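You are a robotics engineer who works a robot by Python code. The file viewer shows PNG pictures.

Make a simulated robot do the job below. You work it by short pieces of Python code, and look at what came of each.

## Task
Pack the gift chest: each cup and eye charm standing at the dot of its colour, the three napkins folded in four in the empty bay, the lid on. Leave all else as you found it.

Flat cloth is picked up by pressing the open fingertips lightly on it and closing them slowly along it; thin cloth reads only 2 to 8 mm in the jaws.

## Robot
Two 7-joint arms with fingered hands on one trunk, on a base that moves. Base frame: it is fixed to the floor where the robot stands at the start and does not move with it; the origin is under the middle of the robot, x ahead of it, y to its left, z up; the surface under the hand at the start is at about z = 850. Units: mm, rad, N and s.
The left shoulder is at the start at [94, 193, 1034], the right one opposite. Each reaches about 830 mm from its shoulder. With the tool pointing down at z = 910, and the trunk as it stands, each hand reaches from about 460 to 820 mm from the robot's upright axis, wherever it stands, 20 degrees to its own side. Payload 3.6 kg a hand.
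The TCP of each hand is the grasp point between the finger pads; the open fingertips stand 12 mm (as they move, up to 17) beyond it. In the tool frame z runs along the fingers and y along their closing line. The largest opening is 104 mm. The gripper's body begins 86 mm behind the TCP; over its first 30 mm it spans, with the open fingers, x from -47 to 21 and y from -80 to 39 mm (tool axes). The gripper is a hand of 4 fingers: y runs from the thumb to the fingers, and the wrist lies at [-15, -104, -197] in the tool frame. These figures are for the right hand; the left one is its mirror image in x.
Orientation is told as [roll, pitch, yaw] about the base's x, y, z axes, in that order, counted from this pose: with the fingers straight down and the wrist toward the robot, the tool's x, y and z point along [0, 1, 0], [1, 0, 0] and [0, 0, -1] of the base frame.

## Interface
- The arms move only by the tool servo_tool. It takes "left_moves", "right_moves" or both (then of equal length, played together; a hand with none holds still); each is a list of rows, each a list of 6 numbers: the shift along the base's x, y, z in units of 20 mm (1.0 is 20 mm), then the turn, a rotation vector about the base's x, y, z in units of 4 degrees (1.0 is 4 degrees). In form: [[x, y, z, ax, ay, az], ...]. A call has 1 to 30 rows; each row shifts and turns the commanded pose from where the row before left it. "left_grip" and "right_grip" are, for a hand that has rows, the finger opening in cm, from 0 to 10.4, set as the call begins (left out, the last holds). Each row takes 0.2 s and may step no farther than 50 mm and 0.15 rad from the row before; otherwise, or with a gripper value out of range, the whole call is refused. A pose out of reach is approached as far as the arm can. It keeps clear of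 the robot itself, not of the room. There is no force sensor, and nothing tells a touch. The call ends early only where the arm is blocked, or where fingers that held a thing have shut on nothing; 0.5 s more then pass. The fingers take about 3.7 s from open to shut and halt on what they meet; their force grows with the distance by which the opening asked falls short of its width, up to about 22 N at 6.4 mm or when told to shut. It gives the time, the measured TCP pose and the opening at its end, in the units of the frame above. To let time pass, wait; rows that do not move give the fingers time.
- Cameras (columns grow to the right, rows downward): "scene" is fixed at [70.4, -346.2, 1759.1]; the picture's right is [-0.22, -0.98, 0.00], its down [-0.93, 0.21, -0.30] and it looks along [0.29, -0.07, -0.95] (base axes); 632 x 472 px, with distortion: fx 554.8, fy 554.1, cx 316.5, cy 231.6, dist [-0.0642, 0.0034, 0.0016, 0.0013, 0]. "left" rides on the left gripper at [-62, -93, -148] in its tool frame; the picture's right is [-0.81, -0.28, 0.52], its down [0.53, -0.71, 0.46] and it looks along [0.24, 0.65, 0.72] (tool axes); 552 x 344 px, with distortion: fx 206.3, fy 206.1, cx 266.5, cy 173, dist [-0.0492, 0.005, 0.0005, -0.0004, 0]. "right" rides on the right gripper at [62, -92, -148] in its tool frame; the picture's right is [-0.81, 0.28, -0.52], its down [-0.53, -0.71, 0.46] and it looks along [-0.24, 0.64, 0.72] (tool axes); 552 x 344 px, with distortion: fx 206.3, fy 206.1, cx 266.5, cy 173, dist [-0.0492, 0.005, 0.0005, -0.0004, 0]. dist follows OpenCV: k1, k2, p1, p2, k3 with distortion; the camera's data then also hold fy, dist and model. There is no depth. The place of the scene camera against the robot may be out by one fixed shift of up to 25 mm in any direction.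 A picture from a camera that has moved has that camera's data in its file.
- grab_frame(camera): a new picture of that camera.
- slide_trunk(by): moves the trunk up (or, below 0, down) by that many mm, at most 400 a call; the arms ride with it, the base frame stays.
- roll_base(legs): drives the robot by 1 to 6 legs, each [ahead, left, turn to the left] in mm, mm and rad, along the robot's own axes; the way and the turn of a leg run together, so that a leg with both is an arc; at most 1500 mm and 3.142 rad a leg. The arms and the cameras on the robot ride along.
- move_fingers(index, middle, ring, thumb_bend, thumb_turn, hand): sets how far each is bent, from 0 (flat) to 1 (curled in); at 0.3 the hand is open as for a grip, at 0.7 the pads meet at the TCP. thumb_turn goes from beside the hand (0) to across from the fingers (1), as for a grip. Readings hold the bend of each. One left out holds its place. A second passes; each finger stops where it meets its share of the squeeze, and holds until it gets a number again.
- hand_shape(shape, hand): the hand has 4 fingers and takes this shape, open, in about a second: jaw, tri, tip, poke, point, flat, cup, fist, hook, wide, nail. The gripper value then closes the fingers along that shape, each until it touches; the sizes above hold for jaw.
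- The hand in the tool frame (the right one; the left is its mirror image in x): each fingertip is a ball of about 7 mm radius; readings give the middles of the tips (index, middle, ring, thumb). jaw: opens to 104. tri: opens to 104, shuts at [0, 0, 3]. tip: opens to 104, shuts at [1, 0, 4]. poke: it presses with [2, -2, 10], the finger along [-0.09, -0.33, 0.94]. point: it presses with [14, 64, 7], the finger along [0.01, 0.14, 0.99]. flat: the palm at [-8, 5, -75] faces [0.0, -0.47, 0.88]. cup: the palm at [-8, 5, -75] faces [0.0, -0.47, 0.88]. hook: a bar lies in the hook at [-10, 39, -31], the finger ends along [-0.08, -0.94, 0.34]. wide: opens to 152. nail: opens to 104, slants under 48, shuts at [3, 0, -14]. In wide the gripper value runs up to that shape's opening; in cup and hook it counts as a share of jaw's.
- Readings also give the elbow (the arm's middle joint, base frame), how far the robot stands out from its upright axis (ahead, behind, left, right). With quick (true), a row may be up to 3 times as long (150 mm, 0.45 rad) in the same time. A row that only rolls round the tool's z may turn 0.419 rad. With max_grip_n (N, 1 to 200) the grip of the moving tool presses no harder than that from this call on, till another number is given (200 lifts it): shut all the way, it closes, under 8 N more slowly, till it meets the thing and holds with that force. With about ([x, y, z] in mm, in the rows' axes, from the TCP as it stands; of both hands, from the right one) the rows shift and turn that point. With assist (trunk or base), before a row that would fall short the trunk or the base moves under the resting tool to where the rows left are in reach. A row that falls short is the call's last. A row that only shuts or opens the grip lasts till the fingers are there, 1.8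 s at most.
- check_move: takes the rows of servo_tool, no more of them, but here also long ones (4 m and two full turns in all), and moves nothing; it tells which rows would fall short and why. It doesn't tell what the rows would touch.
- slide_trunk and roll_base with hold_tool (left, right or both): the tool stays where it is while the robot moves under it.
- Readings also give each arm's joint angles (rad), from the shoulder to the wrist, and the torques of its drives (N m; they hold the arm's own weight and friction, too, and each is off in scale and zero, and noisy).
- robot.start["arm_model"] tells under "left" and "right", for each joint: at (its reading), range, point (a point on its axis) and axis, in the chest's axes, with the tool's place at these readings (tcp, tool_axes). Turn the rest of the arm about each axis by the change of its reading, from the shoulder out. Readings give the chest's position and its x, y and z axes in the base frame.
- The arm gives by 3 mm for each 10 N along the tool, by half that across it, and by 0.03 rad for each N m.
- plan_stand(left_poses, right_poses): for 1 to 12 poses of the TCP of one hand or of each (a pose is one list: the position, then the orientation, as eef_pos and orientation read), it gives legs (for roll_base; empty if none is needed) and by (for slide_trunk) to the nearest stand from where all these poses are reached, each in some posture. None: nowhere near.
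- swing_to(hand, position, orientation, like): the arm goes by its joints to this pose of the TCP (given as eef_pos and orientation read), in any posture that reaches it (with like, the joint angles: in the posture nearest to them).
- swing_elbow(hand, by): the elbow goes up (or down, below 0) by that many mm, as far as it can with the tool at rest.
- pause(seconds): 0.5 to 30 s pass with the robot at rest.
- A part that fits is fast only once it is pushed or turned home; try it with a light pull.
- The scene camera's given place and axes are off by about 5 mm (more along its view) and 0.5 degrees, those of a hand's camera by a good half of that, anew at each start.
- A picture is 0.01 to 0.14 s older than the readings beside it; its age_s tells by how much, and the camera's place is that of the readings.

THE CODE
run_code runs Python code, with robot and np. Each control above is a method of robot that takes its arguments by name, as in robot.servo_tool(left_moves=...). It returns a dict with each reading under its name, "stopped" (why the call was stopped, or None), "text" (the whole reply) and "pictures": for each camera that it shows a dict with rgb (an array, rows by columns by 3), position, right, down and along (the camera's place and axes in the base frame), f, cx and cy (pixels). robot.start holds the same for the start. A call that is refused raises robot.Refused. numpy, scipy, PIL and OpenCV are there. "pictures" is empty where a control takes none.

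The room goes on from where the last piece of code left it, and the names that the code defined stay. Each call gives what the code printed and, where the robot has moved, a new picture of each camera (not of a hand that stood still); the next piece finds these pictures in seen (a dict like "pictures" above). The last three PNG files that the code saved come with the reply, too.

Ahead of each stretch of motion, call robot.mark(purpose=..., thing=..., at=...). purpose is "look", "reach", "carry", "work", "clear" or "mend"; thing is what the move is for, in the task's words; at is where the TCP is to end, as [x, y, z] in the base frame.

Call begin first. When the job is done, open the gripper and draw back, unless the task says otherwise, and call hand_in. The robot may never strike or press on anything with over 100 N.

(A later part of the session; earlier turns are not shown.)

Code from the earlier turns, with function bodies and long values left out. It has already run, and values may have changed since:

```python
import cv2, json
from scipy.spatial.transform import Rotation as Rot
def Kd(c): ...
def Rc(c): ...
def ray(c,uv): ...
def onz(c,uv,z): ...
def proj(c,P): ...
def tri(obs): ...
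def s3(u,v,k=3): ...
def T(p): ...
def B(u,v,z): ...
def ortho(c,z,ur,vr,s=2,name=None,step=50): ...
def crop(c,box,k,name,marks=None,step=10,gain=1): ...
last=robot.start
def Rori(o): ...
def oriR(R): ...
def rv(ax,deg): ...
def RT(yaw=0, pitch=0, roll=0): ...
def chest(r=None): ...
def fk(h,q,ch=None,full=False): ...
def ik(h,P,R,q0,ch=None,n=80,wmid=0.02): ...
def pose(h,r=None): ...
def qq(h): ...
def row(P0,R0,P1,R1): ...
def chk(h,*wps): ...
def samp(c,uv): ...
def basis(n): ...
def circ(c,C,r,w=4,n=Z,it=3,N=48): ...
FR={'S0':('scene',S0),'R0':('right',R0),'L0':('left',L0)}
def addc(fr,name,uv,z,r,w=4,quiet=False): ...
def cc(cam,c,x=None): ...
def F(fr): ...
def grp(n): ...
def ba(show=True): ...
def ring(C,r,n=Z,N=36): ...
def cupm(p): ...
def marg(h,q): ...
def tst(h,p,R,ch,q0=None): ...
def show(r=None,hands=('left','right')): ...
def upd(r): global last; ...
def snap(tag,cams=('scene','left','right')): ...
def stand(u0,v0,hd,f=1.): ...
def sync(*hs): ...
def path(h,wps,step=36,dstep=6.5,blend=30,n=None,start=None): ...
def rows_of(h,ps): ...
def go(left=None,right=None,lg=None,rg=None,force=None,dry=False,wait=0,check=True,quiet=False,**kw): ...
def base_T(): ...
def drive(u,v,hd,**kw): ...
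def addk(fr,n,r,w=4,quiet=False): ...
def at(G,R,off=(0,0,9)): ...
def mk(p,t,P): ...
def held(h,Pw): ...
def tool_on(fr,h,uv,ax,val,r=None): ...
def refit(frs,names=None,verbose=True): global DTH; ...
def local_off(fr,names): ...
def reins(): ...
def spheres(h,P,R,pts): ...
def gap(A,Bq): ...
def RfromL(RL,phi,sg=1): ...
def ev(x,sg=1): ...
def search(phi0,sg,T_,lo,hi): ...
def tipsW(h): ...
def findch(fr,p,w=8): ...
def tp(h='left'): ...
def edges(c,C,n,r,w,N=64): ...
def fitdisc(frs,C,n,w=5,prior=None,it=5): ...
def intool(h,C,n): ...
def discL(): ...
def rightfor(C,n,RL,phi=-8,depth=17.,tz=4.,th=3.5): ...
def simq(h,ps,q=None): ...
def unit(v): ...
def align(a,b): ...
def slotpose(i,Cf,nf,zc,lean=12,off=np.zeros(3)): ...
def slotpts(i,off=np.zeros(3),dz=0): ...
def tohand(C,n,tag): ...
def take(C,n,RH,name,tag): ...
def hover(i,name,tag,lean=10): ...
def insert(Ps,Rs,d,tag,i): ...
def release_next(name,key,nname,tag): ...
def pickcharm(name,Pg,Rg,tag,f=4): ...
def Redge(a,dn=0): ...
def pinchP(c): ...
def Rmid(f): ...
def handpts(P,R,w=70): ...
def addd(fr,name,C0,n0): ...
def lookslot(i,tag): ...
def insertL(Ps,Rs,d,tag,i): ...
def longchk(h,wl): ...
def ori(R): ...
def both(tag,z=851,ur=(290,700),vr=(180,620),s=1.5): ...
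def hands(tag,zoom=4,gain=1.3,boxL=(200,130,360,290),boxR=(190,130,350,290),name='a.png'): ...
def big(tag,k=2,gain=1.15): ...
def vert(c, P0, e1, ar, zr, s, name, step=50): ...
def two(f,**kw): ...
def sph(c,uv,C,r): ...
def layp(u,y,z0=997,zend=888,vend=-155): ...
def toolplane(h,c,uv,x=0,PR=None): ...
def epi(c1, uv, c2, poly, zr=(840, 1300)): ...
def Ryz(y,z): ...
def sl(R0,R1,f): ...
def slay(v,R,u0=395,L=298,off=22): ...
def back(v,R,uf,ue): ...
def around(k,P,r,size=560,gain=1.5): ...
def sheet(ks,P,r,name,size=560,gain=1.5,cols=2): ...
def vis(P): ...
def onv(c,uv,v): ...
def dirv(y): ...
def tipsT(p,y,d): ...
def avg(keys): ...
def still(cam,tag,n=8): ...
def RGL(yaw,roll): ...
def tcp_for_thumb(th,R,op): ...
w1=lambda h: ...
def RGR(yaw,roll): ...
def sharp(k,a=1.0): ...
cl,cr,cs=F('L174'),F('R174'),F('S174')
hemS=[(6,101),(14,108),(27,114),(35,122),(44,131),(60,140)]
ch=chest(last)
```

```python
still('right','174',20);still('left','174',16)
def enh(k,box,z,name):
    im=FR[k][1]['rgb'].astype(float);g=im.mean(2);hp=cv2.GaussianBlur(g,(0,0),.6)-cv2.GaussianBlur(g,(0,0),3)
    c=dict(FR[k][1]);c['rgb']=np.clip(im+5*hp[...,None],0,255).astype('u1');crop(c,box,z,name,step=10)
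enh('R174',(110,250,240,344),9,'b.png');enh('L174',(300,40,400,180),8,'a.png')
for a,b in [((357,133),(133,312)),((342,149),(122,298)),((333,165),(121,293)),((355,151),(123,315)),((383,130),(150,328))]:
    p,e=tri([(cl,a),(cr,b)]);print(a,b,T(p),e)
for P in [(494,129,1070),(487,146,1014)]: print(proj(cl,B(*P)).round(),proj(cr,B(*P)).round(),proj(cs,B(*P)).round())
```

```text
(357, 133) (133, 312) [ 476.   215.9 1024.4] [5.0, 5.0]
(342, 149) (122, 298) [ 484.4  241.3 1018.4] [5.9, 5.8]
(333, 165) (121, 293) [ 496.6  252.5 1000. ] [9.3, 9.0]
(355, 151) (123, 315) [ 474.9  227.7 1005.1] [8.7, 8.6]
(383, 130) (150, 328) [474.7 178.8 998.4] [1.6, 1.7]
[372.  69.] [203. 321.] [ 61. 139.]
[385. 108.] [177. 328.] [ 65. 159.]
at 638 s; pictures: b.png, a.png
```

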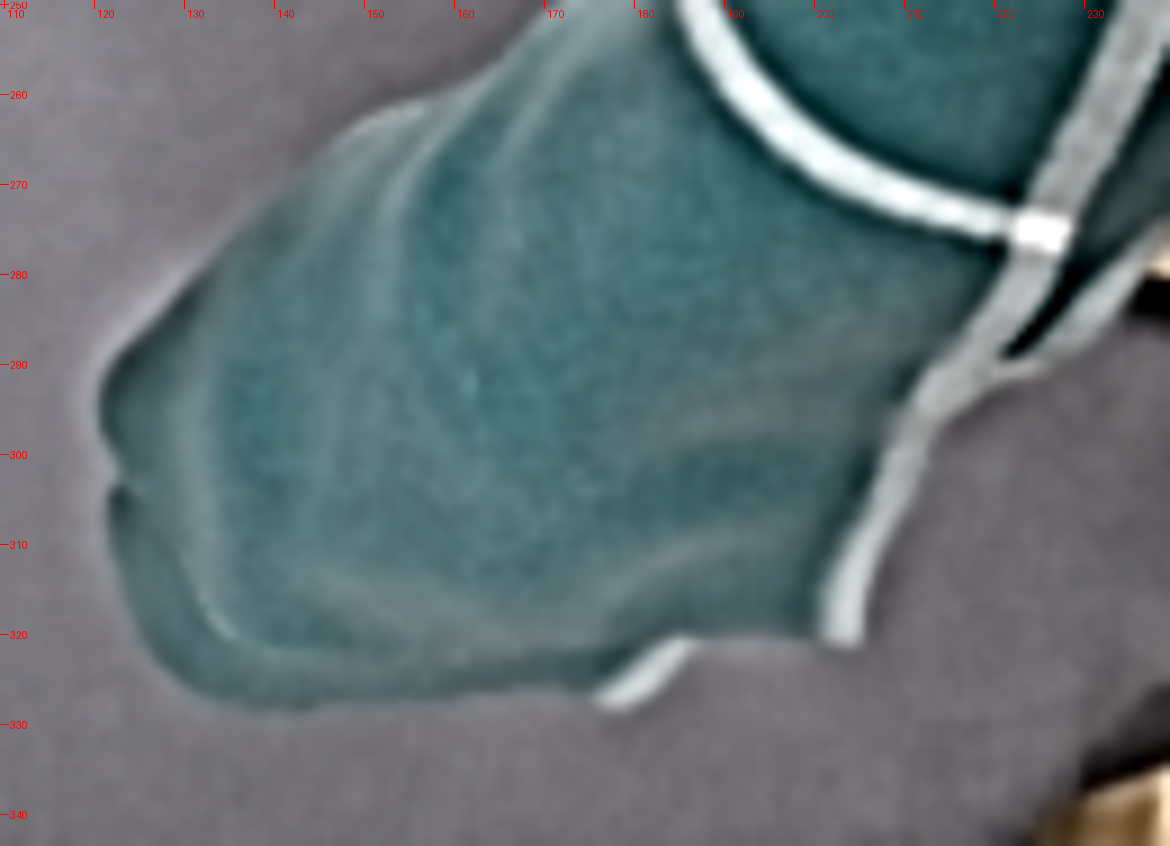

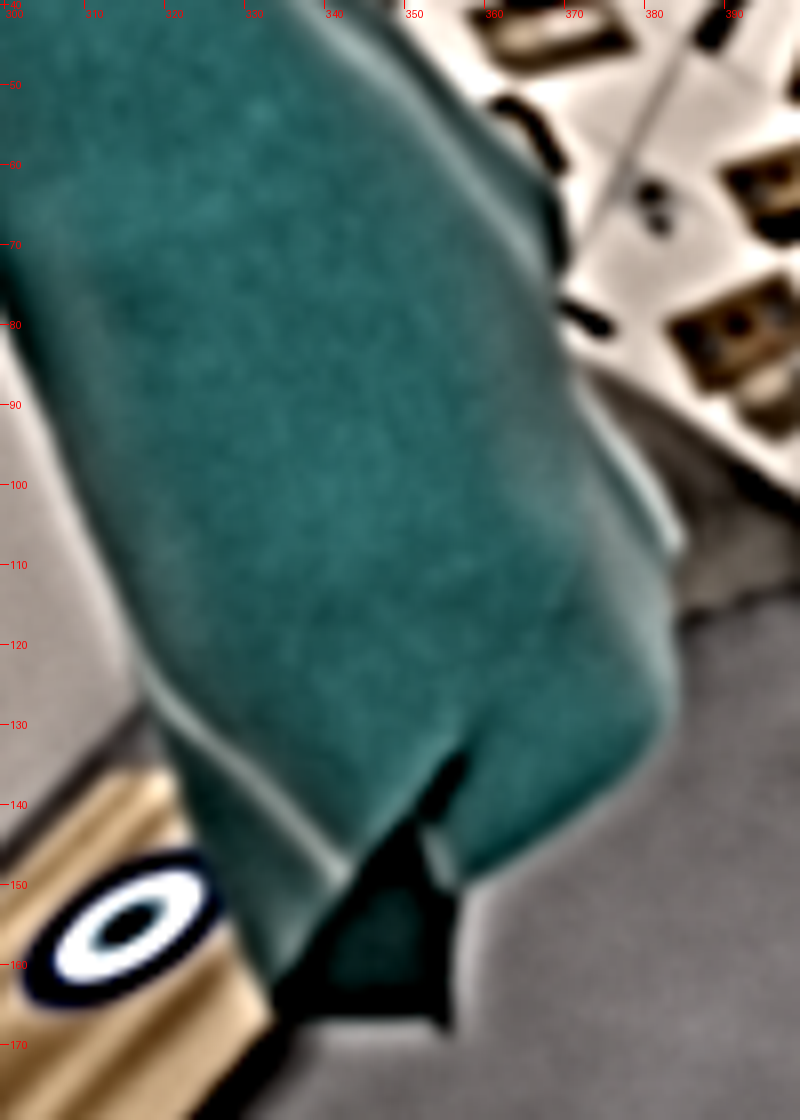

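```python
ch=chest(last);res=[]
def mg(h,p,R,q0):
    q,e,a,pts=ik(h,p,R,q0,ch,n=40);m,j=marg(h,q)
    return (m if e<1 and a<.5 else -e/100),j+1,q
for (u,v) in [(520,175),(500,130),(540,130),(480,170),(520,90)]:
  for y in (-45,-60,-75,-90):
    for roll,pit in ((0,0),(25,0),(45,0),(0,20),(25,20)):
        R=RGR(y,roll);R=rv(R[:,0],0)@R
        R=Rot.from_rotvec(-R[:,0]*np.radians(pit)*np.sign((np.cross(R[:,0],R[:,2])@R[:,1]))*-1).as_matrix()@R
        m,j,q=mg('right',B(u,v,1260),R,qq('right'))
        if m>.1: res.append((y,u,v,roll,pit,round(m,2),j))
for r in sorted(res): print(r)
for G in [(447,150),(470,110),(490,130),(470,175)]:
    print(G,[(psi,r,round(mg('left',B(*G,1072),RGL(psi,r),np.array([1.836,0.698,-1.358,2.267,0.565,-1.998,2.697]))[0],2)) for psi in (50,65,80,95) for r in (45,65)])
```

```text
(-90, 480, 170, 25, 0, np.float64(0.12), 6)
(-90, 500, 130, 25, 0, np.float64(0.14), 1)
(-90, 520, 90, 25, 0, np.float64(0.17), 1)
(-90, 540, 130, 25, 0, np.float64(0.18), 2)
(-75, 480, 170, 25, 0, np.float64(0.18), 1)
(-75, 500, 130, 25, 0, np.float64(0.2), 6)
(-75, 500, 130, 25, 20, np.float64(0.12), 6)
(-75, 520, 90, 25, 0, np.float64(0.22), 6)
(-75, 520, 90, 25, 20, np.float64(0.14), 1)
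(-75, 520, 90, 45, 0, np.float64(0.14), 7)
(-75, 520, 175, 25, 0, np.float64(0.22), 6)
(-75, 520, 175, 45, 0, np.float64(0.13), 7)
(-75, 540, 130, 25, 0, np.float64(0.24), 6)
(-75, 540, 130, 25, 20, np.float64(0.11), 2)
(-75, 540, 130, 45, 0, np.float64(0.18), 7)
(-60, 480, 170, 0, 0, np.float64(0.13), 6)
(-60, 480, 170, 25, 0, np.float64(0.24), 6)
(-60, 480, 170, 25, 20, np.float64(0.14), 1)
(-60, 480, 170, 45, 0, np.float64(0.2), 7)
(-60, 500, 130, 0, 0, np.float64(0.17), 6)
(-60, 500, 130, 0, 20, np.float64(0.13), 6)
(-60, 500, 130, 25, 0, np.float64(0.26), 6)
(-60, 500, 130, 25, 20, np.float64(0.17), 1)
(-60, 500, 130, 45, 0, np.float64(0.24), 6)
(-60, 520, 90, 0, 0, np.float64(0.2), 6)
(-60, 520, 90, 0, 20, np.float64(0.17), 1)
(-60, 520, 90, 25, 0, np.float64(0.28), 6)
(-60, 520, 90, 25, 20, np.float64(0.19), 6)
(-60, 520, 90, 45, 0, np.float64(0.27), 6)
(-60, 520, 175, 25, 0, np.float64(0.28), 6)
(-60, 520, 175, 25, 20, np.float64(0.19), 6)
(-60, 520, 175, 45, 0, np.float64(0.25), 6)
(-60, 540, 130, 0, 0, np.float64(0.12), 2)
(-60, 540, 130, 25, 0, np.float64(0.29), 6)
(-60, 540, 130, 25, 20, np.float64(0.22), 6)
(-60, 540, 130, 45, 0, np.float64(0.27), 6)
(-45, 480, 170, 0, 0, np.float64(0.2), 6)
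(-45, 480, 170, 0, 20, np.float64(0.16), 1)
(-45, 480, 170, 25, 0, np.float64(0.29), 6)
(-45, 480, 170, 25, 20, np.float64(0.21), 6)
(-45, 480, 170, 45, 0, np.float64(0.29), 6)
(-45, 500, 130, 0, 0, np.float64(0.22), 6)
(-45, 500, 130, 0, 20, np.float64(0.19), 6)
(-45, 500, 130, 25, 0, np.float64(0.29), 6)
(-45, 500, 130, 25, 20, np.float64(0.23), 6)
(-45, 500, 130, 45, 0, np.float64(0.3), 6)
(-45, 520, 90, 0, 0, np.float64(0.24), 6)
(-45, 520, 90, 0, 20, np.float64(0.21), 6)
(-45, 520, 90, 25, 0, np.float64(0.3), 6)
(-45, 520, 90, 25, 20, np.float64(0.26), 6)
(-45, 520, 90, 45, 0, np.float64(0.33), 6)
(-45, 520, 175, 0, 0, np.float64(0.19), 2)
(-45, 520, 175, 0, 20, np.float64(0.16), 2)
(-45, 520, 175, 25, 0, np.float64(0.3), 6)
(-45, 520, 175, 25, 20, np.float64(0.26), 6)
(-45, 520, 175, 45, 0, np.float64(0.3), 6)
(-45, 540, 130, 0, 0, np.float64(0.26), 6)
(-45, 540, 130, 0, 20, np.float64(0.24), 6)
(-45, 540, 130, 25, 0, np.float64(0.3), 6)
(-45, 540, 130, 25, 20, np.float64(0.28), 6)
(-45, 540, 130, 45, 0, np.float64(0.34), 6)
(447, 150) [(50, 45, np.float64(0.13)), (50, 65, np.float64(0.1)), (65, 45, np.float64(-0.16)), (65, 65, np.float64(0.21)), (80, 45, np.float64(-0.66)), (80, 65, np.float64(0.18)), (95, 45, np.float64(-0.89)), (95, 65, np.float64(0.06))]
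(470, 110) [(50, 45, np.float64(0.15)), (50, 65, np.float64(0.25)), (65, 45, np.float64(-0.06)), (65, 65, np.float64(0.22)), (80, 45, np.float64(-0.51)), (80, 65, np.float64(0.14)), (95, 45, np.float64(-0.8)), (95, 65, np.float64(0.02))]
(490, 130) [(50, 45, np.float64(0.22)), (50, 65, np.float64(0.28)), (65, 45, np.float64(0.02)), (65, 65, np.float64(0.27)), (80, 45, np.float64(-0.37)), (80, 65, np.float64(0.18)), (95, 45, np.float64(-0.7)), (95, 65, np.float64(0.05))]
(470, 175) [(50, 45, np.float64(0.22)), (50, 65, np.float64(0.14)), (65, 45, np.float64(0.02)), (65, 65, np.float64(0.22)), (80, 45, np.float64(-0.46)), (80, 65, np.float64(0.22)), (95, 45, np.float64(-0.83)), (95, 65, np.float64(0.1))]
at 638 s; pictures: none, as the robot has not moved
```

```python
for (u,v,y,r) in [(540,150,-78,22),(555,140,-75,25),(540,170,-72,22)]:
    w=[(B(u,v,1265),RGR(y,r))];o=simq('right',path('right',w))[-1];print(u,v,y,o,longchk('right',w)[:90])
for P,psi,r in [((425,225,1125),55,55),((430,230,1120),45,50),((440,215,1115),60,60)]:
    w=[(B(440,310,1100),sl(RT(-30,25),RGL(psi,r),.5)),(B(*P),RGL(psi,r)),(B(500,178,1076),RGL(psi,r))];o=simq('left',path('left',w));print(P,psi,o[-4],o[-1],longchk('left',w)[:90])
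```

```text
540 150 -78 ([2.73, -0.18, -2.04, 0.9, 1.76, -1.79, 2.32], np.float64(0.0), [248.0, 15.0, 1402.0]) every row is in reach
555 140 -75 ([2.69, -0.09, -1.96, 0.99, 1.62, -1.75, 2.34], np.float64(0.0), [257.0, -10.0, 1399.0]) every row is in reach
540 170 -72 ([2.71, -0.18, -1.96, 0.92, 1.69, -1.77, 2.27], np.float64(0.0), [251.0, 15.0, 1398.0]) every row is in reach
(425, 225, 1125) 55 ([1.76, 0.75, -1.31, 2.49, 0.42, -1.9, 2.69], np.float64(0.0), [252.0, 511.0, 1159.0]) ([1.6, 0.59, -1.27, 2.23, 0.22, -1.78, 2.57], np.float64(0.0), [267.0, 470.0, 1112.0]) left hand would fall short: row 2, 3 (row 2: joint 4 at its end (1 is at the shoulder); sh
(430, 230, 1120) 45 ([1.61, 0.83, -1.08, 2.47, 0.51, -1.72, 2.39], np.float64(0.0), [227.0, 532.0, 1135.0]) ([1.53, 0.65, -1.12, 2.23, 0.34, -1.64, 2.32], np.float64(0.0), [252.0, 486.0, 1101.0]) left hand would fall short: row 2 (row 2: joint 4 at its end (1 is at the shoulder); short
(440, 215, 1115) 60 ([1.65, 0.68, -1.29, 2.47, 0.22, -1.99, 2.71], np.float64(0.9), [258.0, 492.0, 1129.0]) ([1.45, 0.52, -1.18, 2.22, 0.01, -1.86, 2.54], np.float64(0.0), [259.0, 449.0, 1071.0]) left hand would fall short: row 2, 3 (row 2: joint 4 at its end (1 is at the shoulder); sh
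at 638 s; pictures: scene
```

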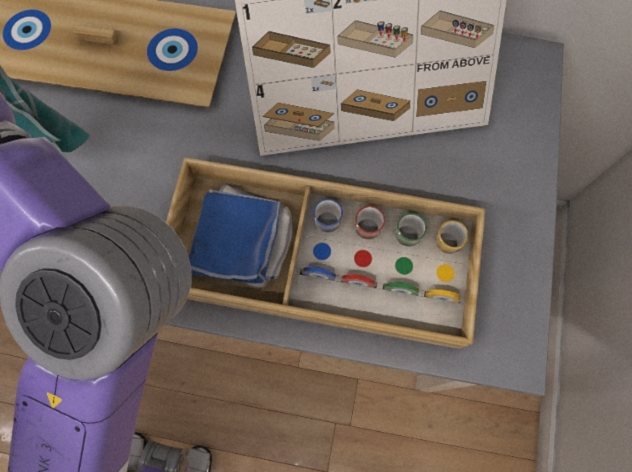

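```python
wr=[(B(562,145,1265),RGR(-76,24))]
Rg=RGL(48,48)
wl=[(B(465,315,1095),sl(RT(-30,25),Rg,.5)),(B(462,240,1118),Rg)]
c=go(left=wl,right=wr,dry=True)
if 'would fall short' not in c['text']:
    mk('reach','teal napkin',B(462,240,1118))
    go(left=wl,right=wr,lg=26,n=20,wait=3)
    still('right','175',3);still('left','175',3)
    print(still('right','175',5),still('left','175',5),still('scene','175',3));big('175');show()
```

```text
15 rows: every row is in reach
left fingertips at the last pose, as now bent (base frame): [[544.0, 37.0, 1122.0], [539.0, 47.0, 1110.0], [491.0, 87.0, 1137.0], [502.0, 25.0, 1116.0]]
right fingertips at the last pose, as now bent (base frame): [[584.0, -91.0, 1265.0], [568.0, -90.0, 1257.0], [527.0, -79.0, 1314.0], [576.0, -84.0, 1261.0]]
left T [ 463.2  239.9 1118.6] err [ 1.2 -0.1  0.6] [-0.1  0.1  0.1] w 24.8 t 642.4
right T [ 563.2  144.6 1264.6] err [ 1.2 -0.4 -0.4] [-0.  -0.   0.1] w 0.0 t 642.4
6.854747708768139 4.072330990647559 1.4909965217776997
t 642.4 stopped None
left T [ 463.2  239.9 1118.6] rpyT [-48.    0.1  48.1] w 24.8 tri q [1.81, 0.894, -1.241, 2.402, 0.616, -1.662, 2.457] elbT [ 224.1  544.8 1178. ]
   bend [0.6, 0.6, 0.95, 0.6, 1.0] tips [[-8.8, 20.0, 3.9], [8.3, 19.8, 3.4], [25.7, -6.6, -56.4], [0.9, -21.4, 2.7]]
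right T [ 563.2  144.6 1264.6] rpyT [ 24.    0.  -75.9] w 0.0 tri q [2.552, -0.119, -1.716, 0.864, 1.356, -1.897, 2.264] elbT [ 276.8   -0.1 1367. ]
   bend [0.71, 0.72, 1.0, 0.7, 1.0] tips [[7.3, -1.2, 3.4], [-9.3, 0.4, 3.9], [-24.4, -4.1, -65.7], [-0.8, -5.1, 2.4]]
at 643 s; pictures: scene, right, left, a.png, b.png
```

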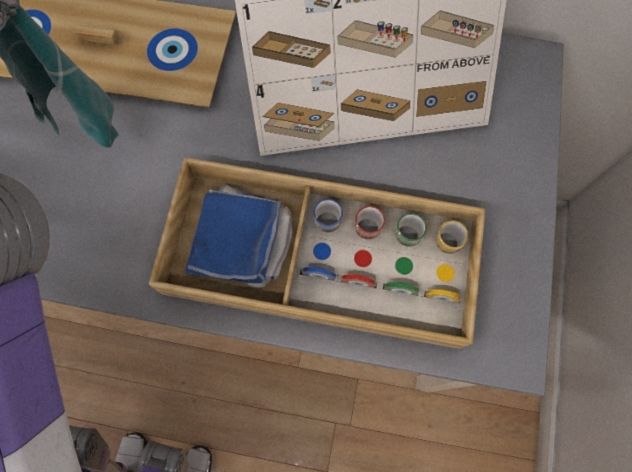

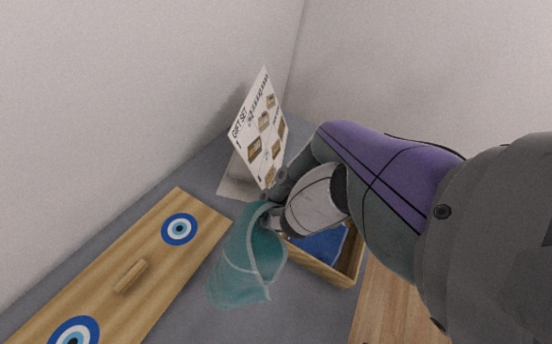

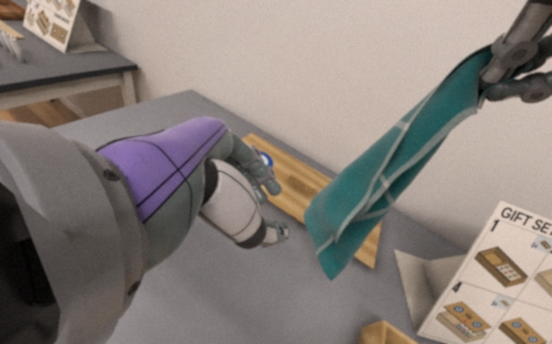

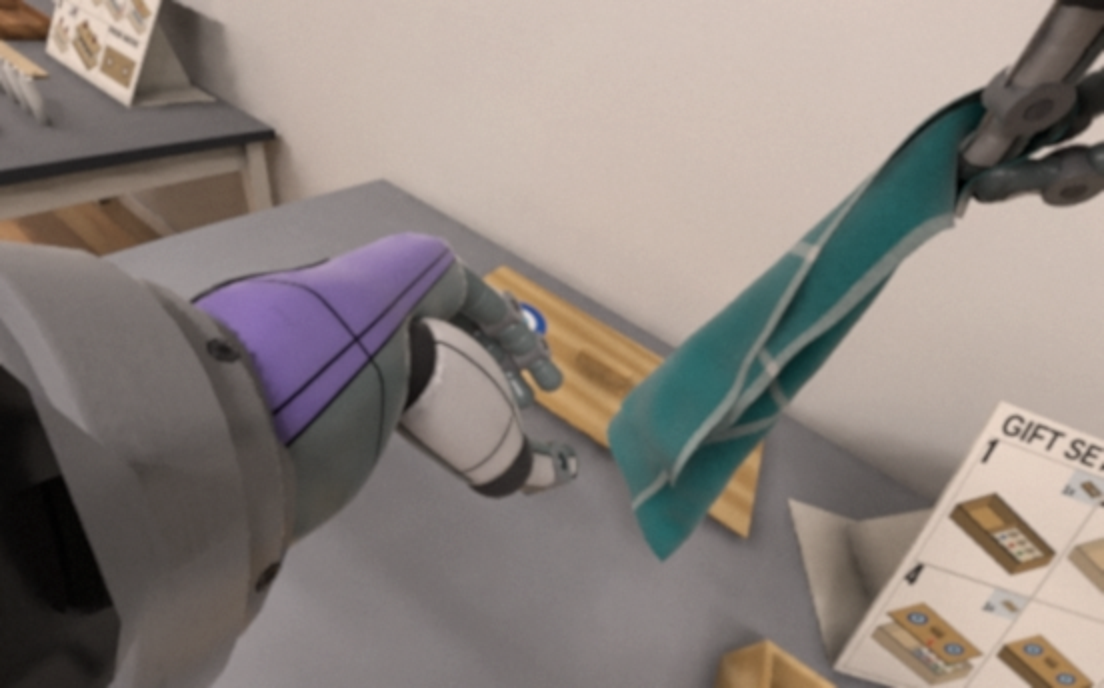

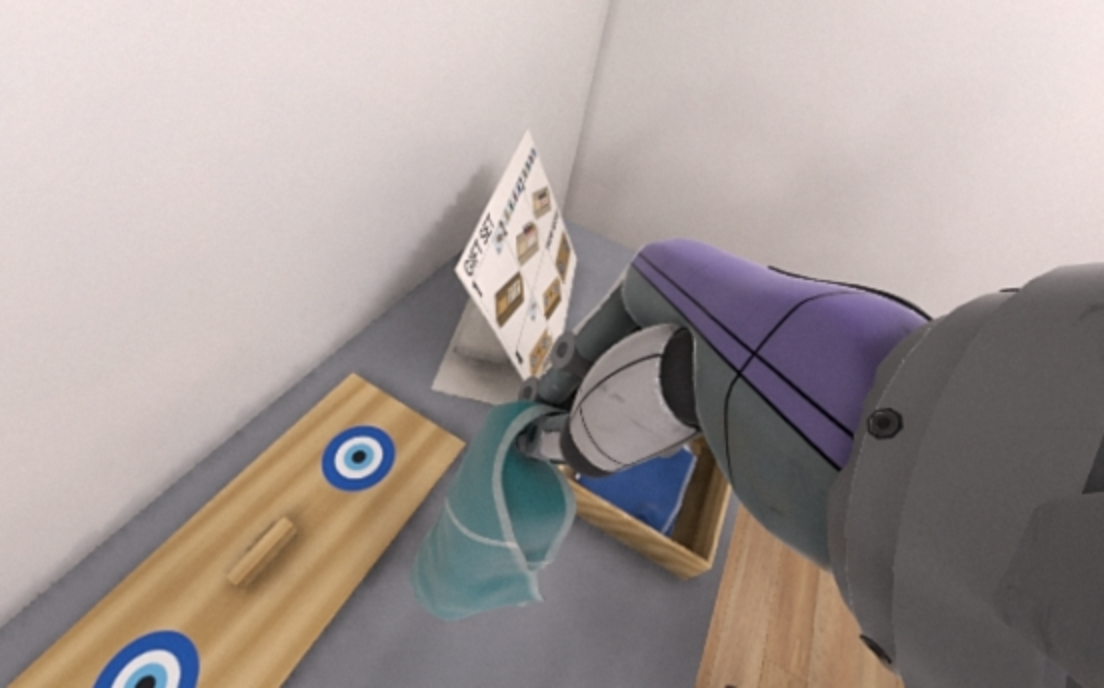

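```python
print(still('right','176',8),still('left','176',8),still('scene','176',6))
crop(sharp('L176'),(295,160,405,290),8,'a.png',step=10,gain=1.7)
crop(sharp('R176',.5),(195,215,300,320),9,'b.png',step=10,gain=1.3)
crop(sharp('S176',.5),(0,30,125,155),8,'c.png',step=10,gain=1.9)
```

```text
5.123381014137919 3.617963142356365 1.790742622072652
at 643 s; pictures: a.png, b.png, c.png
```

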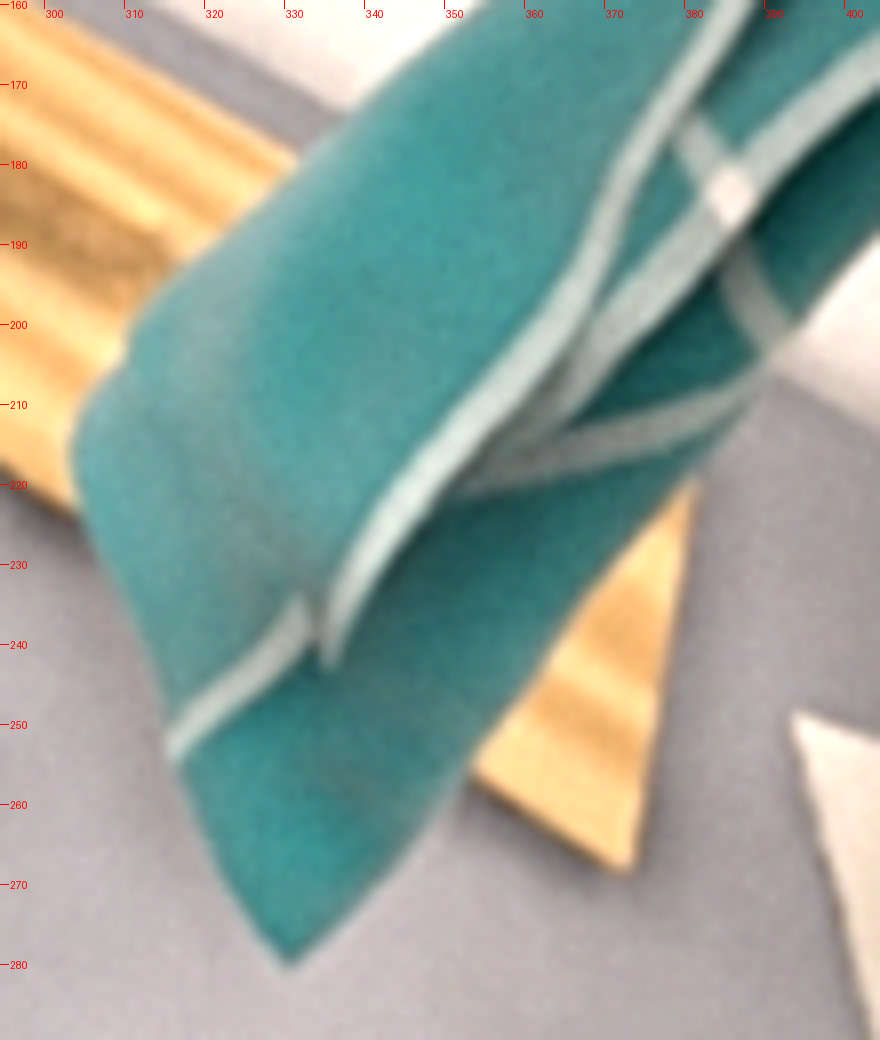

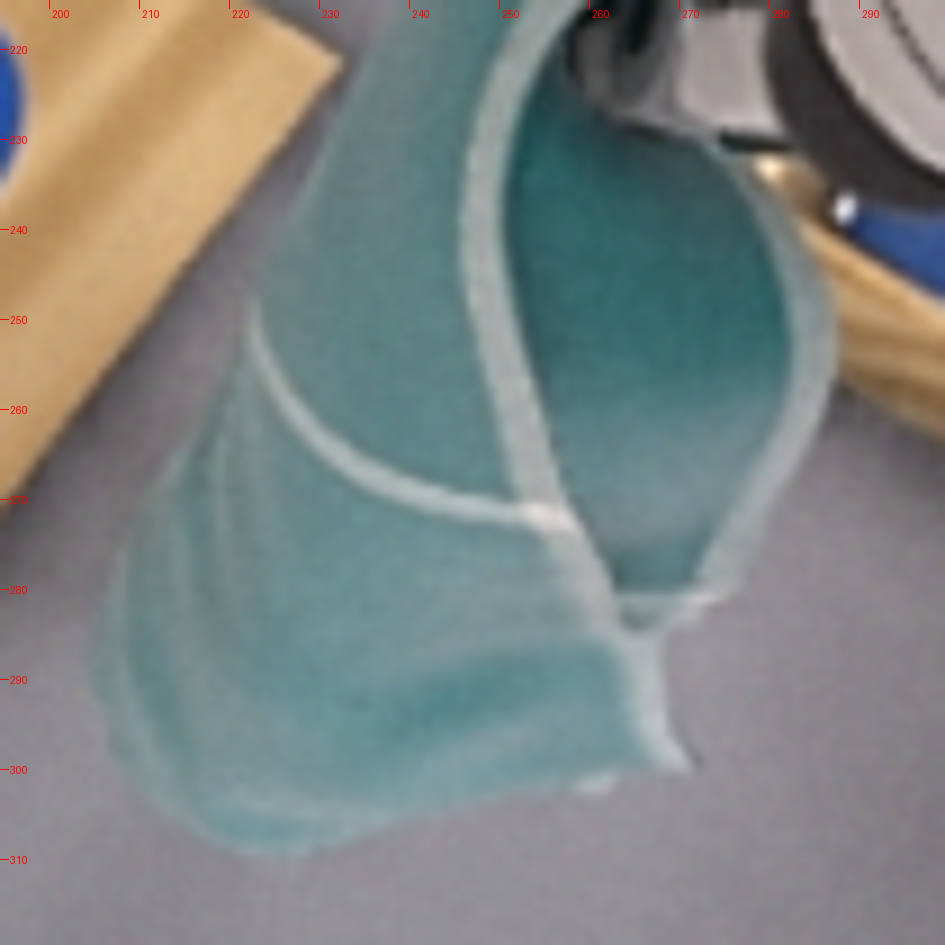

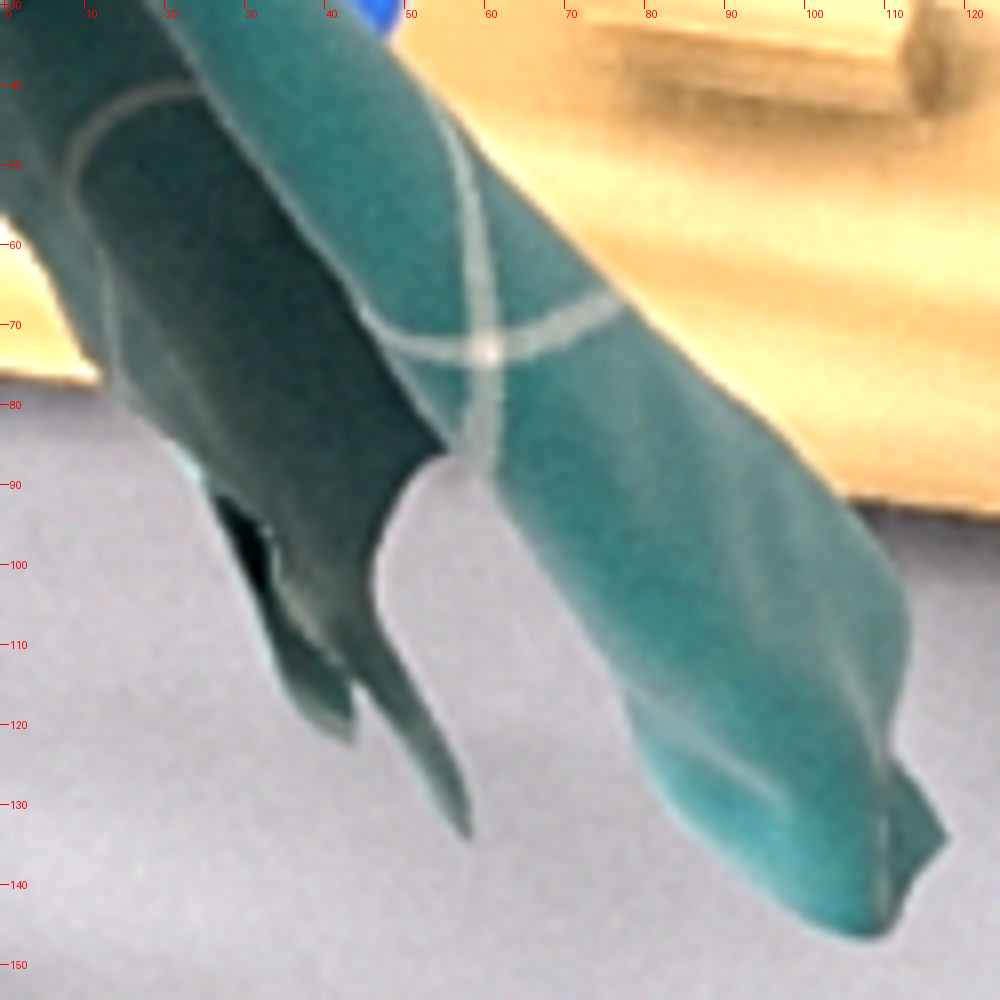

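```python
cl,cr,cs=F('L176'),F('R176'),F('S176')
p,e=tri([(cl,(336,243)),(cr,(271,300)),(cs,(43.5,122.5))]);print('outer',T(p),e)
p,e=tri([(cl,(316,255)),(cr,(261,303)),(cs,(58,134.5))]);print('2nd',T(p),e)
hemR=[(258,273),(262,281),(267,286),(268,293),(271,300)]
for uv in [(341,233),(347,223),(357,213),(367,201)]:
    p,e,q=epi(cl,uv,cr,hemR);print('outer hem',uv,T(p),e,q)
    p,e,q=epi(cl,uv,cs,[(43.5,122.5),(36,119),(33,113),(31,105),(24,90),(20,84)]);print('   scene',uv,T(p),e,q)
for uv in [(325,247),(333,239),(333,232)]:
    p,e,q=epi(cl,uv,cs,[(58,134.5),(52,125),(45,116),(38,110),(33,103),(33,96),(25,91)]);print('2nd hem',uv,T(p),e,q)
for uv in [(260,301),(245,303.5),(232,306),(222,305)]:
    o=np.array(cr['position'],float);d=ray(cr,uv);print(uv,[(T(o+d*t).round().tolist(),proj(cl,o+d*t).round().tolist()) for t in (370,385,400,415)])
```

```text
outer [ 513.9  163.1 1071.3] [0.7, 1.2, 0.7]
2nd [ 522.   166.9 1019.4] [0.0, 0.2, 0.2]
outer hem (341, 233) [ 517.4  165.5 1086.8] 0.1 [269.8 297.4]
   scene (341, 233) [ 514.   166.5 1090.4] 0.1 [ 34.4 115.5]
outer hem (347, 223) [ 519.4  167.8 1102.8] 0.1 [269.5 296.3]
   scene (347, 223) [ 520.9  167.4 1101.4] 0.2 [ 31.7 107. ]
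outer hem (357, 213) [ 526.5  165.6 1116.2] 0.1 [267.4 290.1]
   scene (357, 213) [ 525.   166.  1117.4] 0.3 [28.2 98.4]
outer hem (367, 201) [ 530.5  165.5 1133.2] 0.0 [266.8 285.8]
   scene (367, 201) [ 528.9  165.9 1134.3] 0.1 [23.2 89. ]
2nd hem (325, 247) [ 524.4  165.2 1041.6] 0.2 [ 53.  126.2]
2nd hem (333, 239) [ 525.2  164.9 1062.2] 0.0 [ 47.2 118.8]
2nd hem (333, 232) [ 528.3  169.8 1069.4] 0.0 [ 42.5 113.9]
(260, 301) [([526.0, 173.0, 1062.0], [328.0, 235.0]), ([526.0, 170.0, 1047.0], [324.0, 242.0]), ([525.0, 167.0, 1032.0], [320.0, 249.0]), ([525.0, 165.0, 1017.0], [317.0, 255.0])]
(245, 303.5) [([544.0, 187.0, 1059.0], [321.0, 220.0]), ([545.0, 185.0, 1044.0], [318.0, 227.0]), ([545.0, 183.0, 1029.0], [315.0, 233.0]), ([545.0, 181.0, 1015.0], [312.0, 239.0])]
(232, 306) [([559.0, 200.0, 1058.0], [316.0, 208.0]), ([560.0, 199.0, 1043.0], [313.0, 214.0]), ([561.0, 197.0, 1028.0], [310.0, 220.0]), ([562.0, 196.0, 1013.0], [307.0, 226.0])]
(222, 305) [([573.0, 207.0, 1059.0], [315.0, 200.0]), ([574.0, 206.0, 1044.0], [312.0, 206.0]), ([575.0, 204.0, 1029.0], [309.0, 211.0]), ([577.0, 203.0, 1014.0], [307.0, 216.0])]
at 643 s; pictures: none, as the robot has not moved
```

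```python
for nm,a,b in [('outer T',(403,124),(255,272)),('2nd T',(386,184),(273,281))]:
    p,e=tri([(cl,a),(cr,b)]);print(nm,T(p),e)
hemA=[(287,252),(284,265),(277,277),(273,282),(266,285)]
for uv in [(400,170),(420,152),(440,133),(372,200)]:
    p,e,q=epi(cl,uv,cr,hemA);print('2nd hem',uv,T(p),e,q)
for uv in [(376,177),(388,158),(398,138)]:
    p,e,q=epi(cl,uv,cr,[(252,252),(258,273),(262,281),(267,286)]);print('outer hem',uv,T(p),e,q)
for (u,v,y,r) in [(555,130,-92,26),(545,140,-90,26),(560,110,-98,28),(550,100,-105,28)]:
    w=[(B(u,v,1265),RGR(y,r))];o=simq('right',path('right',w))[-1];print(u,v,y,o,longchk('right',w)[:90])
for P,psi,r in [((475,180,1170),80,68),((475,180,1170),88,75),((475,160,1170),75,70)]:
    w=[(B(*P),RGL(psi,r)),(B(P[0]+60,P[1]-5,1160),RGL(psi,r)),(B(P[0]+50,P[1],1082),RGL(psi,r))];o=simq('left',path('left',w));print(P,psi,o[-6],o[-1],longchk('left',w)[:140])
```

```text
outer T [ 549.2  180.6 1209.2] [1.9, 1.6]
2nd T [ 527.6  164.3 1162.4] [0.2, 0.1]
2nd hem (400, 170) [ 527.   164.1 1181. ] 0.2 [276.3 277.6]
2nd hem (420, 152) [ 527.2  162.4 1202.1] 0.1 [280.6 271.1]
2nd hem (440, 133) [ 527.9  161.1 1220.8] 0.2 [284.3 264.5]
2nd hem (372, 200) [ 529.4  163.  1138.1] 0.1 [269.  283.6]
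outer hem (376, 177) [ 531.2  174.2 1161.4] 1.7 [266.  287.4]
outer hem (388, 158) [ 536.7  176.  1180.9] 0.0 [263.5 282.4]
outer hem (398, 138) [ 539.3  179.8 1199.7] 0.2 [261.9 280.4]
555 130 -92 ([2.69, -0.28, -2.2, 0.68, 1.83, -1.86, 2.41], np.float64(0.0), [250.0, 44.0, 1383.0]) every row is in reach
545 140 -90 ([2.72, -0.27, -2.17, 0.77, 1.84, -1.84, 2.44], np.float64(0.0), [245.0, 40.0, 1392.0]) every row is in reach
560 110 -98 ([2.67, -0.28, -2.23, 0.65, 1.82, -1.89, 2.47], np.float64(0.0), [254.0, 42.0, 1378.0]) every row is in reach
550 100 -105 ([2.65, -0.31, -2.27, 0.59, 1.86, -1.97, 2.53], np.float64(0.0), [255.0, 49.0, 1372.0]) every row is in reach
(475, 180, 1170) 80 ([2.01, 0.37, -1.51, 2.23, 0.41, -1.99, 2.98], np.float64(72.1), [312.0, 404.0, 1215.0]) ([1.19, 0.16, -0.95, 1.98, -0.59, -1.95, 2.36], np.float64(0.0), [238.0, 345.0, 995.0]) every row is in reach
(475, 180, 1170) 88 ([1.87, 0.23, -1.47, 2.18, 0.1, -1.99, 2.98], np.float64(125.2), [319.0, 364.0, 1173.0]) ([0.92, -0.12, -0.73, 1.87, -1.07, -1.69, 2.27], np.float64(0.0), [177.0, 262.0, 949.0]) every row is in reach
(475, 160, 1170) 75 ([1.97, 0.35, -1.5, 2.22, 0.31, -1.99, 2.98], np.float64(59.5), [314.0, 399.0, 1203.0]) ([1.17, 0.16, -0.97, 2.0, -0.58, -1.87, 2.38], np.float64(0.0), [234.0, 346.0, 991.0]) every row is in reach
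at 643 s; pictures: scene
```

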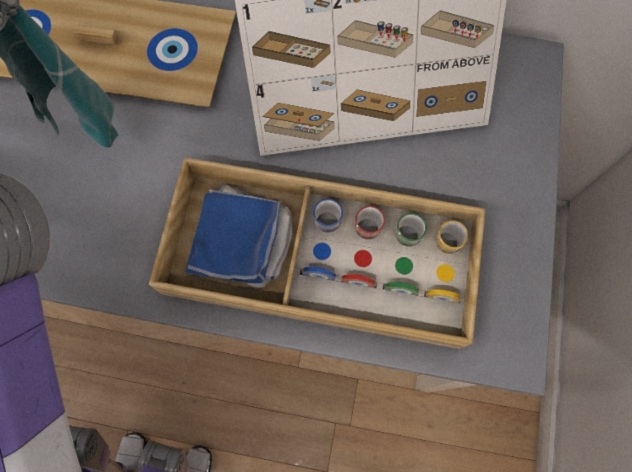

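```python
Rg=RGL(76,66)
wr=[(B(556,118,1265),RGR(-96,27))]
P=tcp_for_thumb(B(480,168,1062),Rg,26)
wl=[(P,Rg)]
print(simq('left',path('left',wl+[(tcp_for_thumb(B(541,135,1046),Rg,26),Rg),(tcp_for_thumb(B(535,138,1084),Rg,26),Rg)]))[-1])
c=go(left=wl,right=wr,dry=True)
if 'would fall short' not in c['text']:
    mk('reach','teal napkin',P)
    go(left=wl,right=wr,n=10,wait=2)
    still('right','177',3);still('left','177',3)
    print(still('right','177',6),still('left','177',6),still('scene','177',4));show()
    crop(sharp('L177'),(230,120,420,320),5,'a.png',step=10,gain=1.7)
    crop(sharp('R177',.5),(190,200,330,344),7,'b.png',step=10,gain=1.3)
    crop(sharp('S177',.5),(0,30,150,175),7,'c.png',step=10,gain=1.9)
```

```text
([0.99, -0.09, -0.69, 1.93, -0.8, -1.7, 2.06], np.float64(0.0), [196.0, 272.0, 960.0])
7 rows: every row is in reach
left fingertips at the last pose, as now bent (base frame): [[537.0, -8.0, 1070.0], [532.0, -4.0, 1055.0], [466.0, 13.0, 1064.0], [508.0, -37.0, 1063.0]]
right fingertips at the last pose, as now bent (base frame): [[566.0, -116.0, 1265.0], [552.0, -110.0, 1257.0], [514.0, -84.0, 1312.0], [561.0, -108.0, 1261.0]]
left T [ 483.9  187.9 1063.8] err [ 1.6 -0.6  0.6] [-0.1  0.1 -0.2] w 24.8 t 646.5
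right T [ 556.7  118.4 1264.8] err [ 0.7  0.4 -0.2] [ 0.1 -0.  -0. ] w 0.0 t 646.5
7.884535622072103 4.026860515413591 1.6446472142812065
t 646.5 stopped None
left T [ 483.9  187.9 1063.8] rpyT [-66.    0.2  75.8] w 24.8 tri q [0.929, 0.113, -0.82, 2.166, -0.737, -1.845, 2.147] elbT [179.6 332.7 946. ]
   bend [0.6, 0.6, 0.95, 0.6, 1.0] tips [[-8.8, 20.0, 3.9], [8.3, 19.8, 3.4], [25.7, -6.6, -56.4], [0.9, -21.4, 2.7]]
right T [ 556.7  118.4 1264.8] rpyT [ 27.    0.1 -96. ] w 0.0 tri q [2.55, -0.227, -1.838, 0.66, 1.428, -2.025, 2.457] elbT [ 270.9   31.2 1360. ]
   bend [0.71, 0.72, 1.0, 0.7, 1.0] tips [[7.3, -1.2, 3.4], [-9.3, 0.4, 3.9], [-24.4, -4.1, -65.7], [-0.8, -5.1, 2.4]]
at 647 s; pictures: scene, right, left, a.png, b.png, c.png
```

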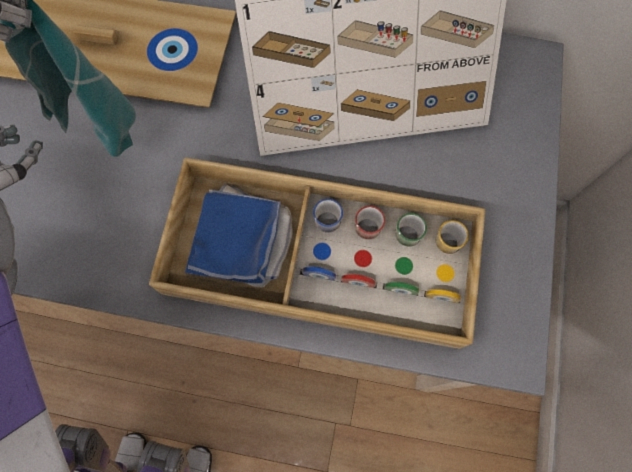

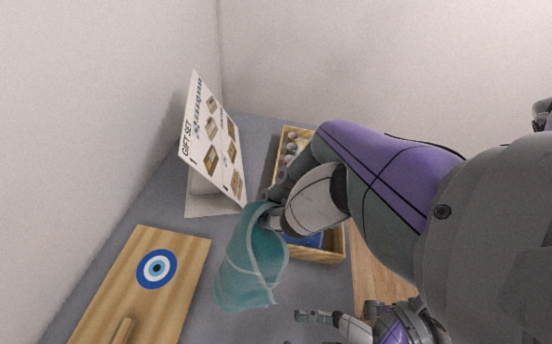

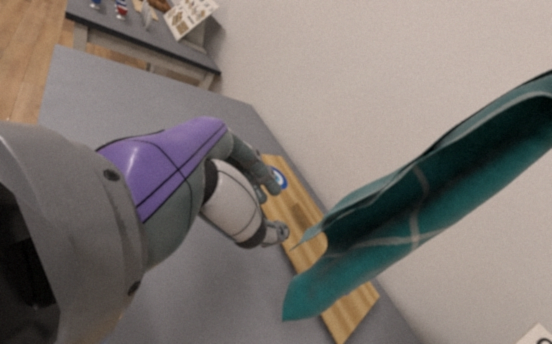

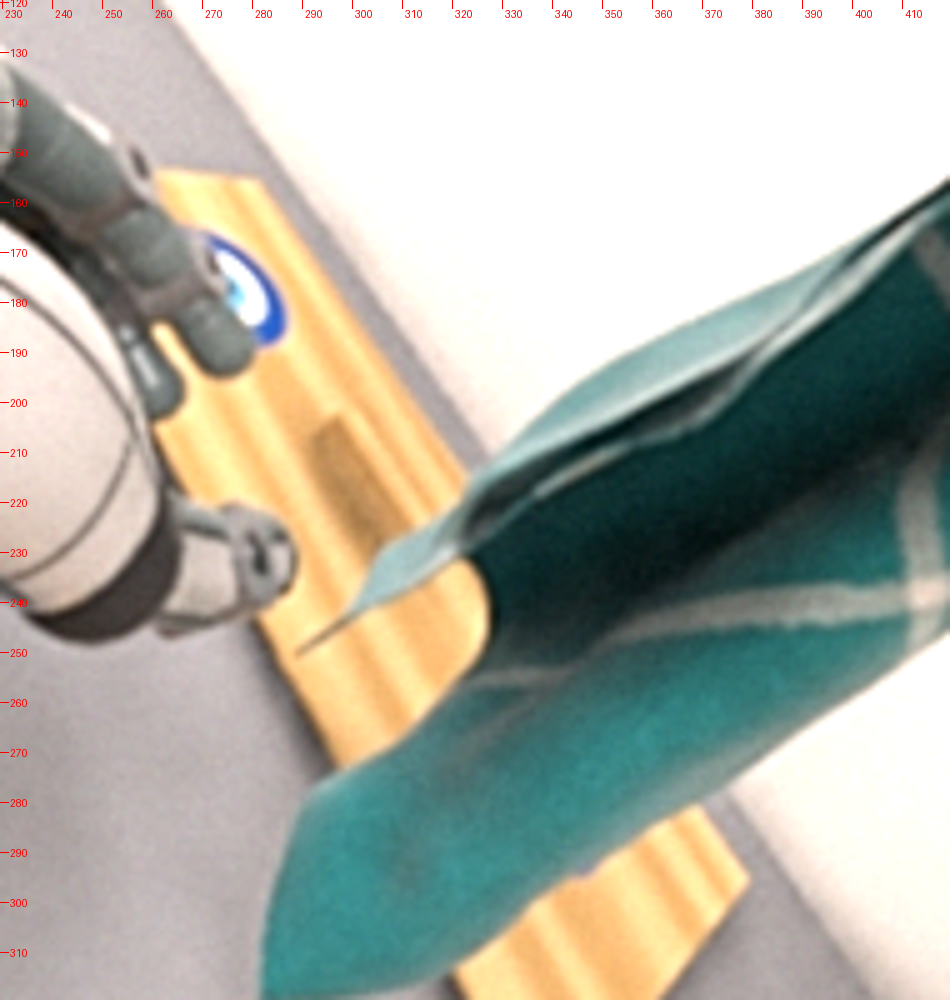

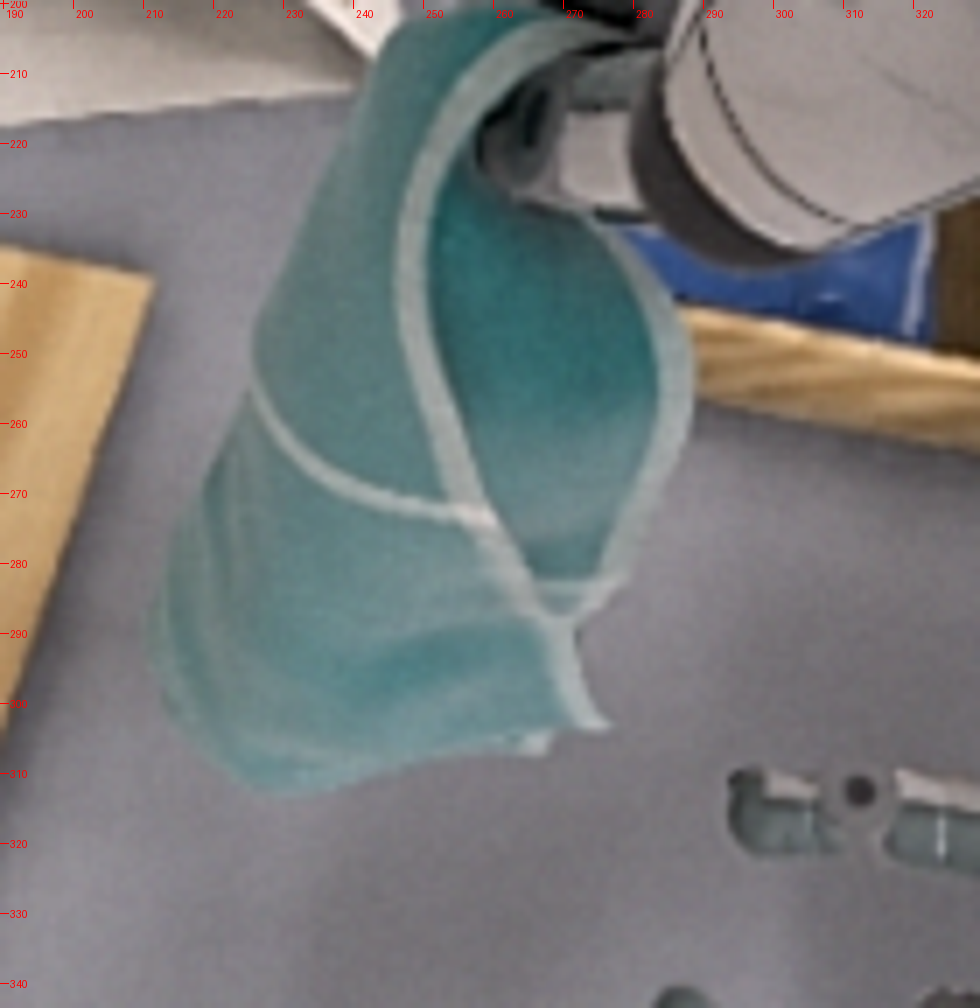

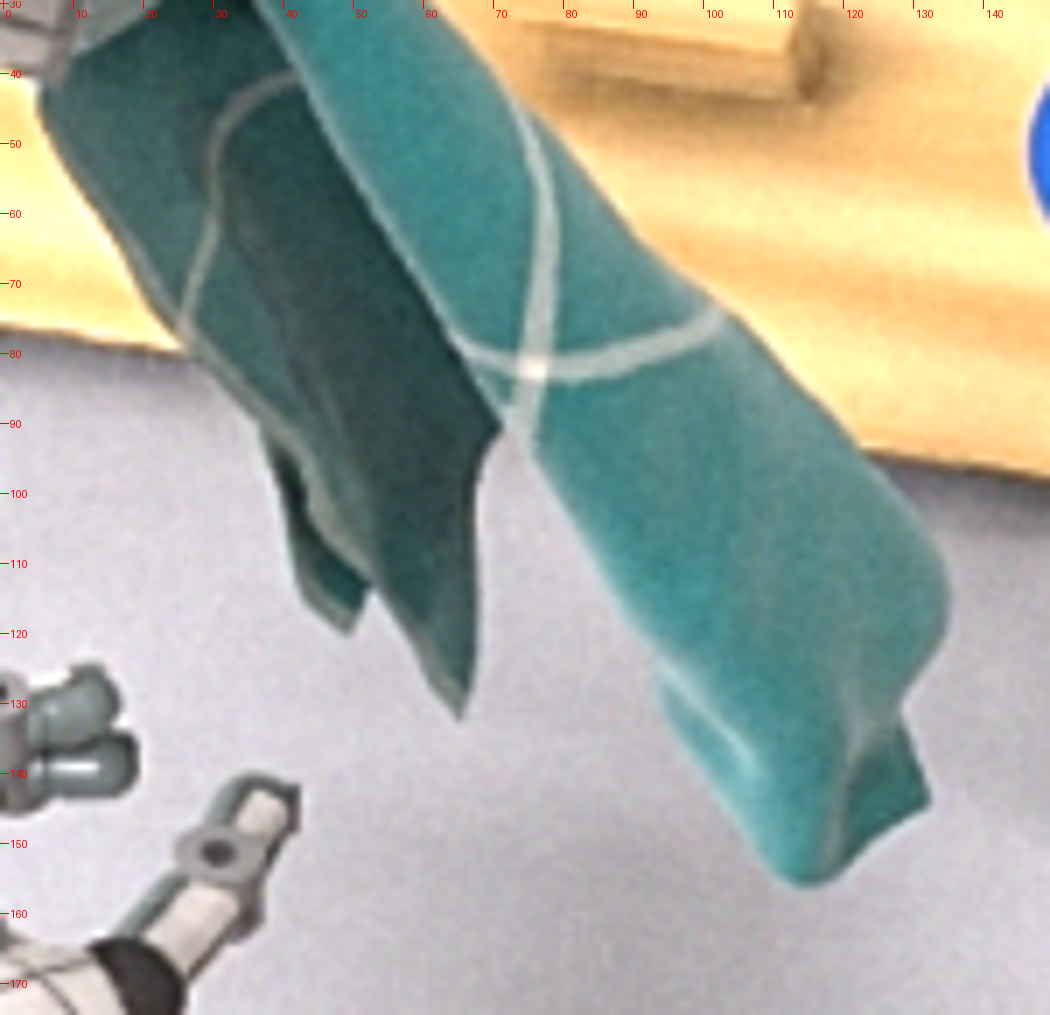

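```python
cl,cr,cs=F('L177'),F('R177'),F('S177')
p,e=tri([(cr,(276.5,303.5)),(cs,(49,120.3))]);print('outer',T(p),e,proj(cl,p).round(1))
p,e=tri([(cl,(289,251)),(cr,(267,307)),(cs,(65,132.5))]);print('2nd',T(p),e)
for uv in [(42.5,114.5),(40,103),(37,92)]:
    p,e,q=epi(cs,uv,cl,[(321,227),(323,218),(336,209),(376,192),(392,180)]);print('outer hem',uv,T(p),e,q)
for uv in [(58,122),(52,113),(44,104),(42,96),(36,90)]:
    p,e,q=epi(cs,uv,cl,[(289,251),(302,241),(322,230),(336,219),(356,208),(368,205),(377,195)]);print('2nd hem',uv,T(p),e,q)
for uv in [(67,115),(67,100)]:
    p,e,q=epi(cs,uv,cl,[(289,251),(302,240),(306,230),(316,224),(322,229),(327,240)]);print('2nd lower edge',uv,T(p),e,q)
crop(sharp('L177',1.5),(280,180,390,260),10,'a.png',step=5,gain=2.0)
```

```text
outer [ 518.5  156.4 1071. ] [0.7, 0.7] [315.7 228.4]
2nd [ 527.2  157.1 1019.9] [0.1, 0.0, 0.1]
outer hem (42.5, 114.5) [ 520.4  159.7 1084.2] 0.1 [324.3 217.2]
outer hem (40, 103) [ 529.5  159.2 1099.9] 0.0 [341.5 206.7]
outer hem (37, 92) [ 533.1  153.1 1123.7] 0.2 [368.  195.6]
2nd hem (58, 122) [ 529.4  156.3 1048. ] 0.1 [306.9 238.5]
2nd hem (52, 113) [ 530.   154.  1073.5] 0.2 [325.4 227.1]
2nd hem (44, 104) [ 528.   151.7 1101.9] 0.1 [347.7 212.5]
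2nd hem (42, 96) [ 530.5  147.  1119.6] 0.2 [368.  204.7]
2nd hem (36, 90) [ 531.7  150.2 1131.6] 2.4 [377.3 192.6]
2nd lower edge (67, 115) [ 555.5  163.  1021.3] 0.2 [302.1 240.1]
2nd lower edge (67, 100) [ 583.6  175.6 1015. ] 0.1 [306.5 229.6]
at 647 s; pictures: a.png
```

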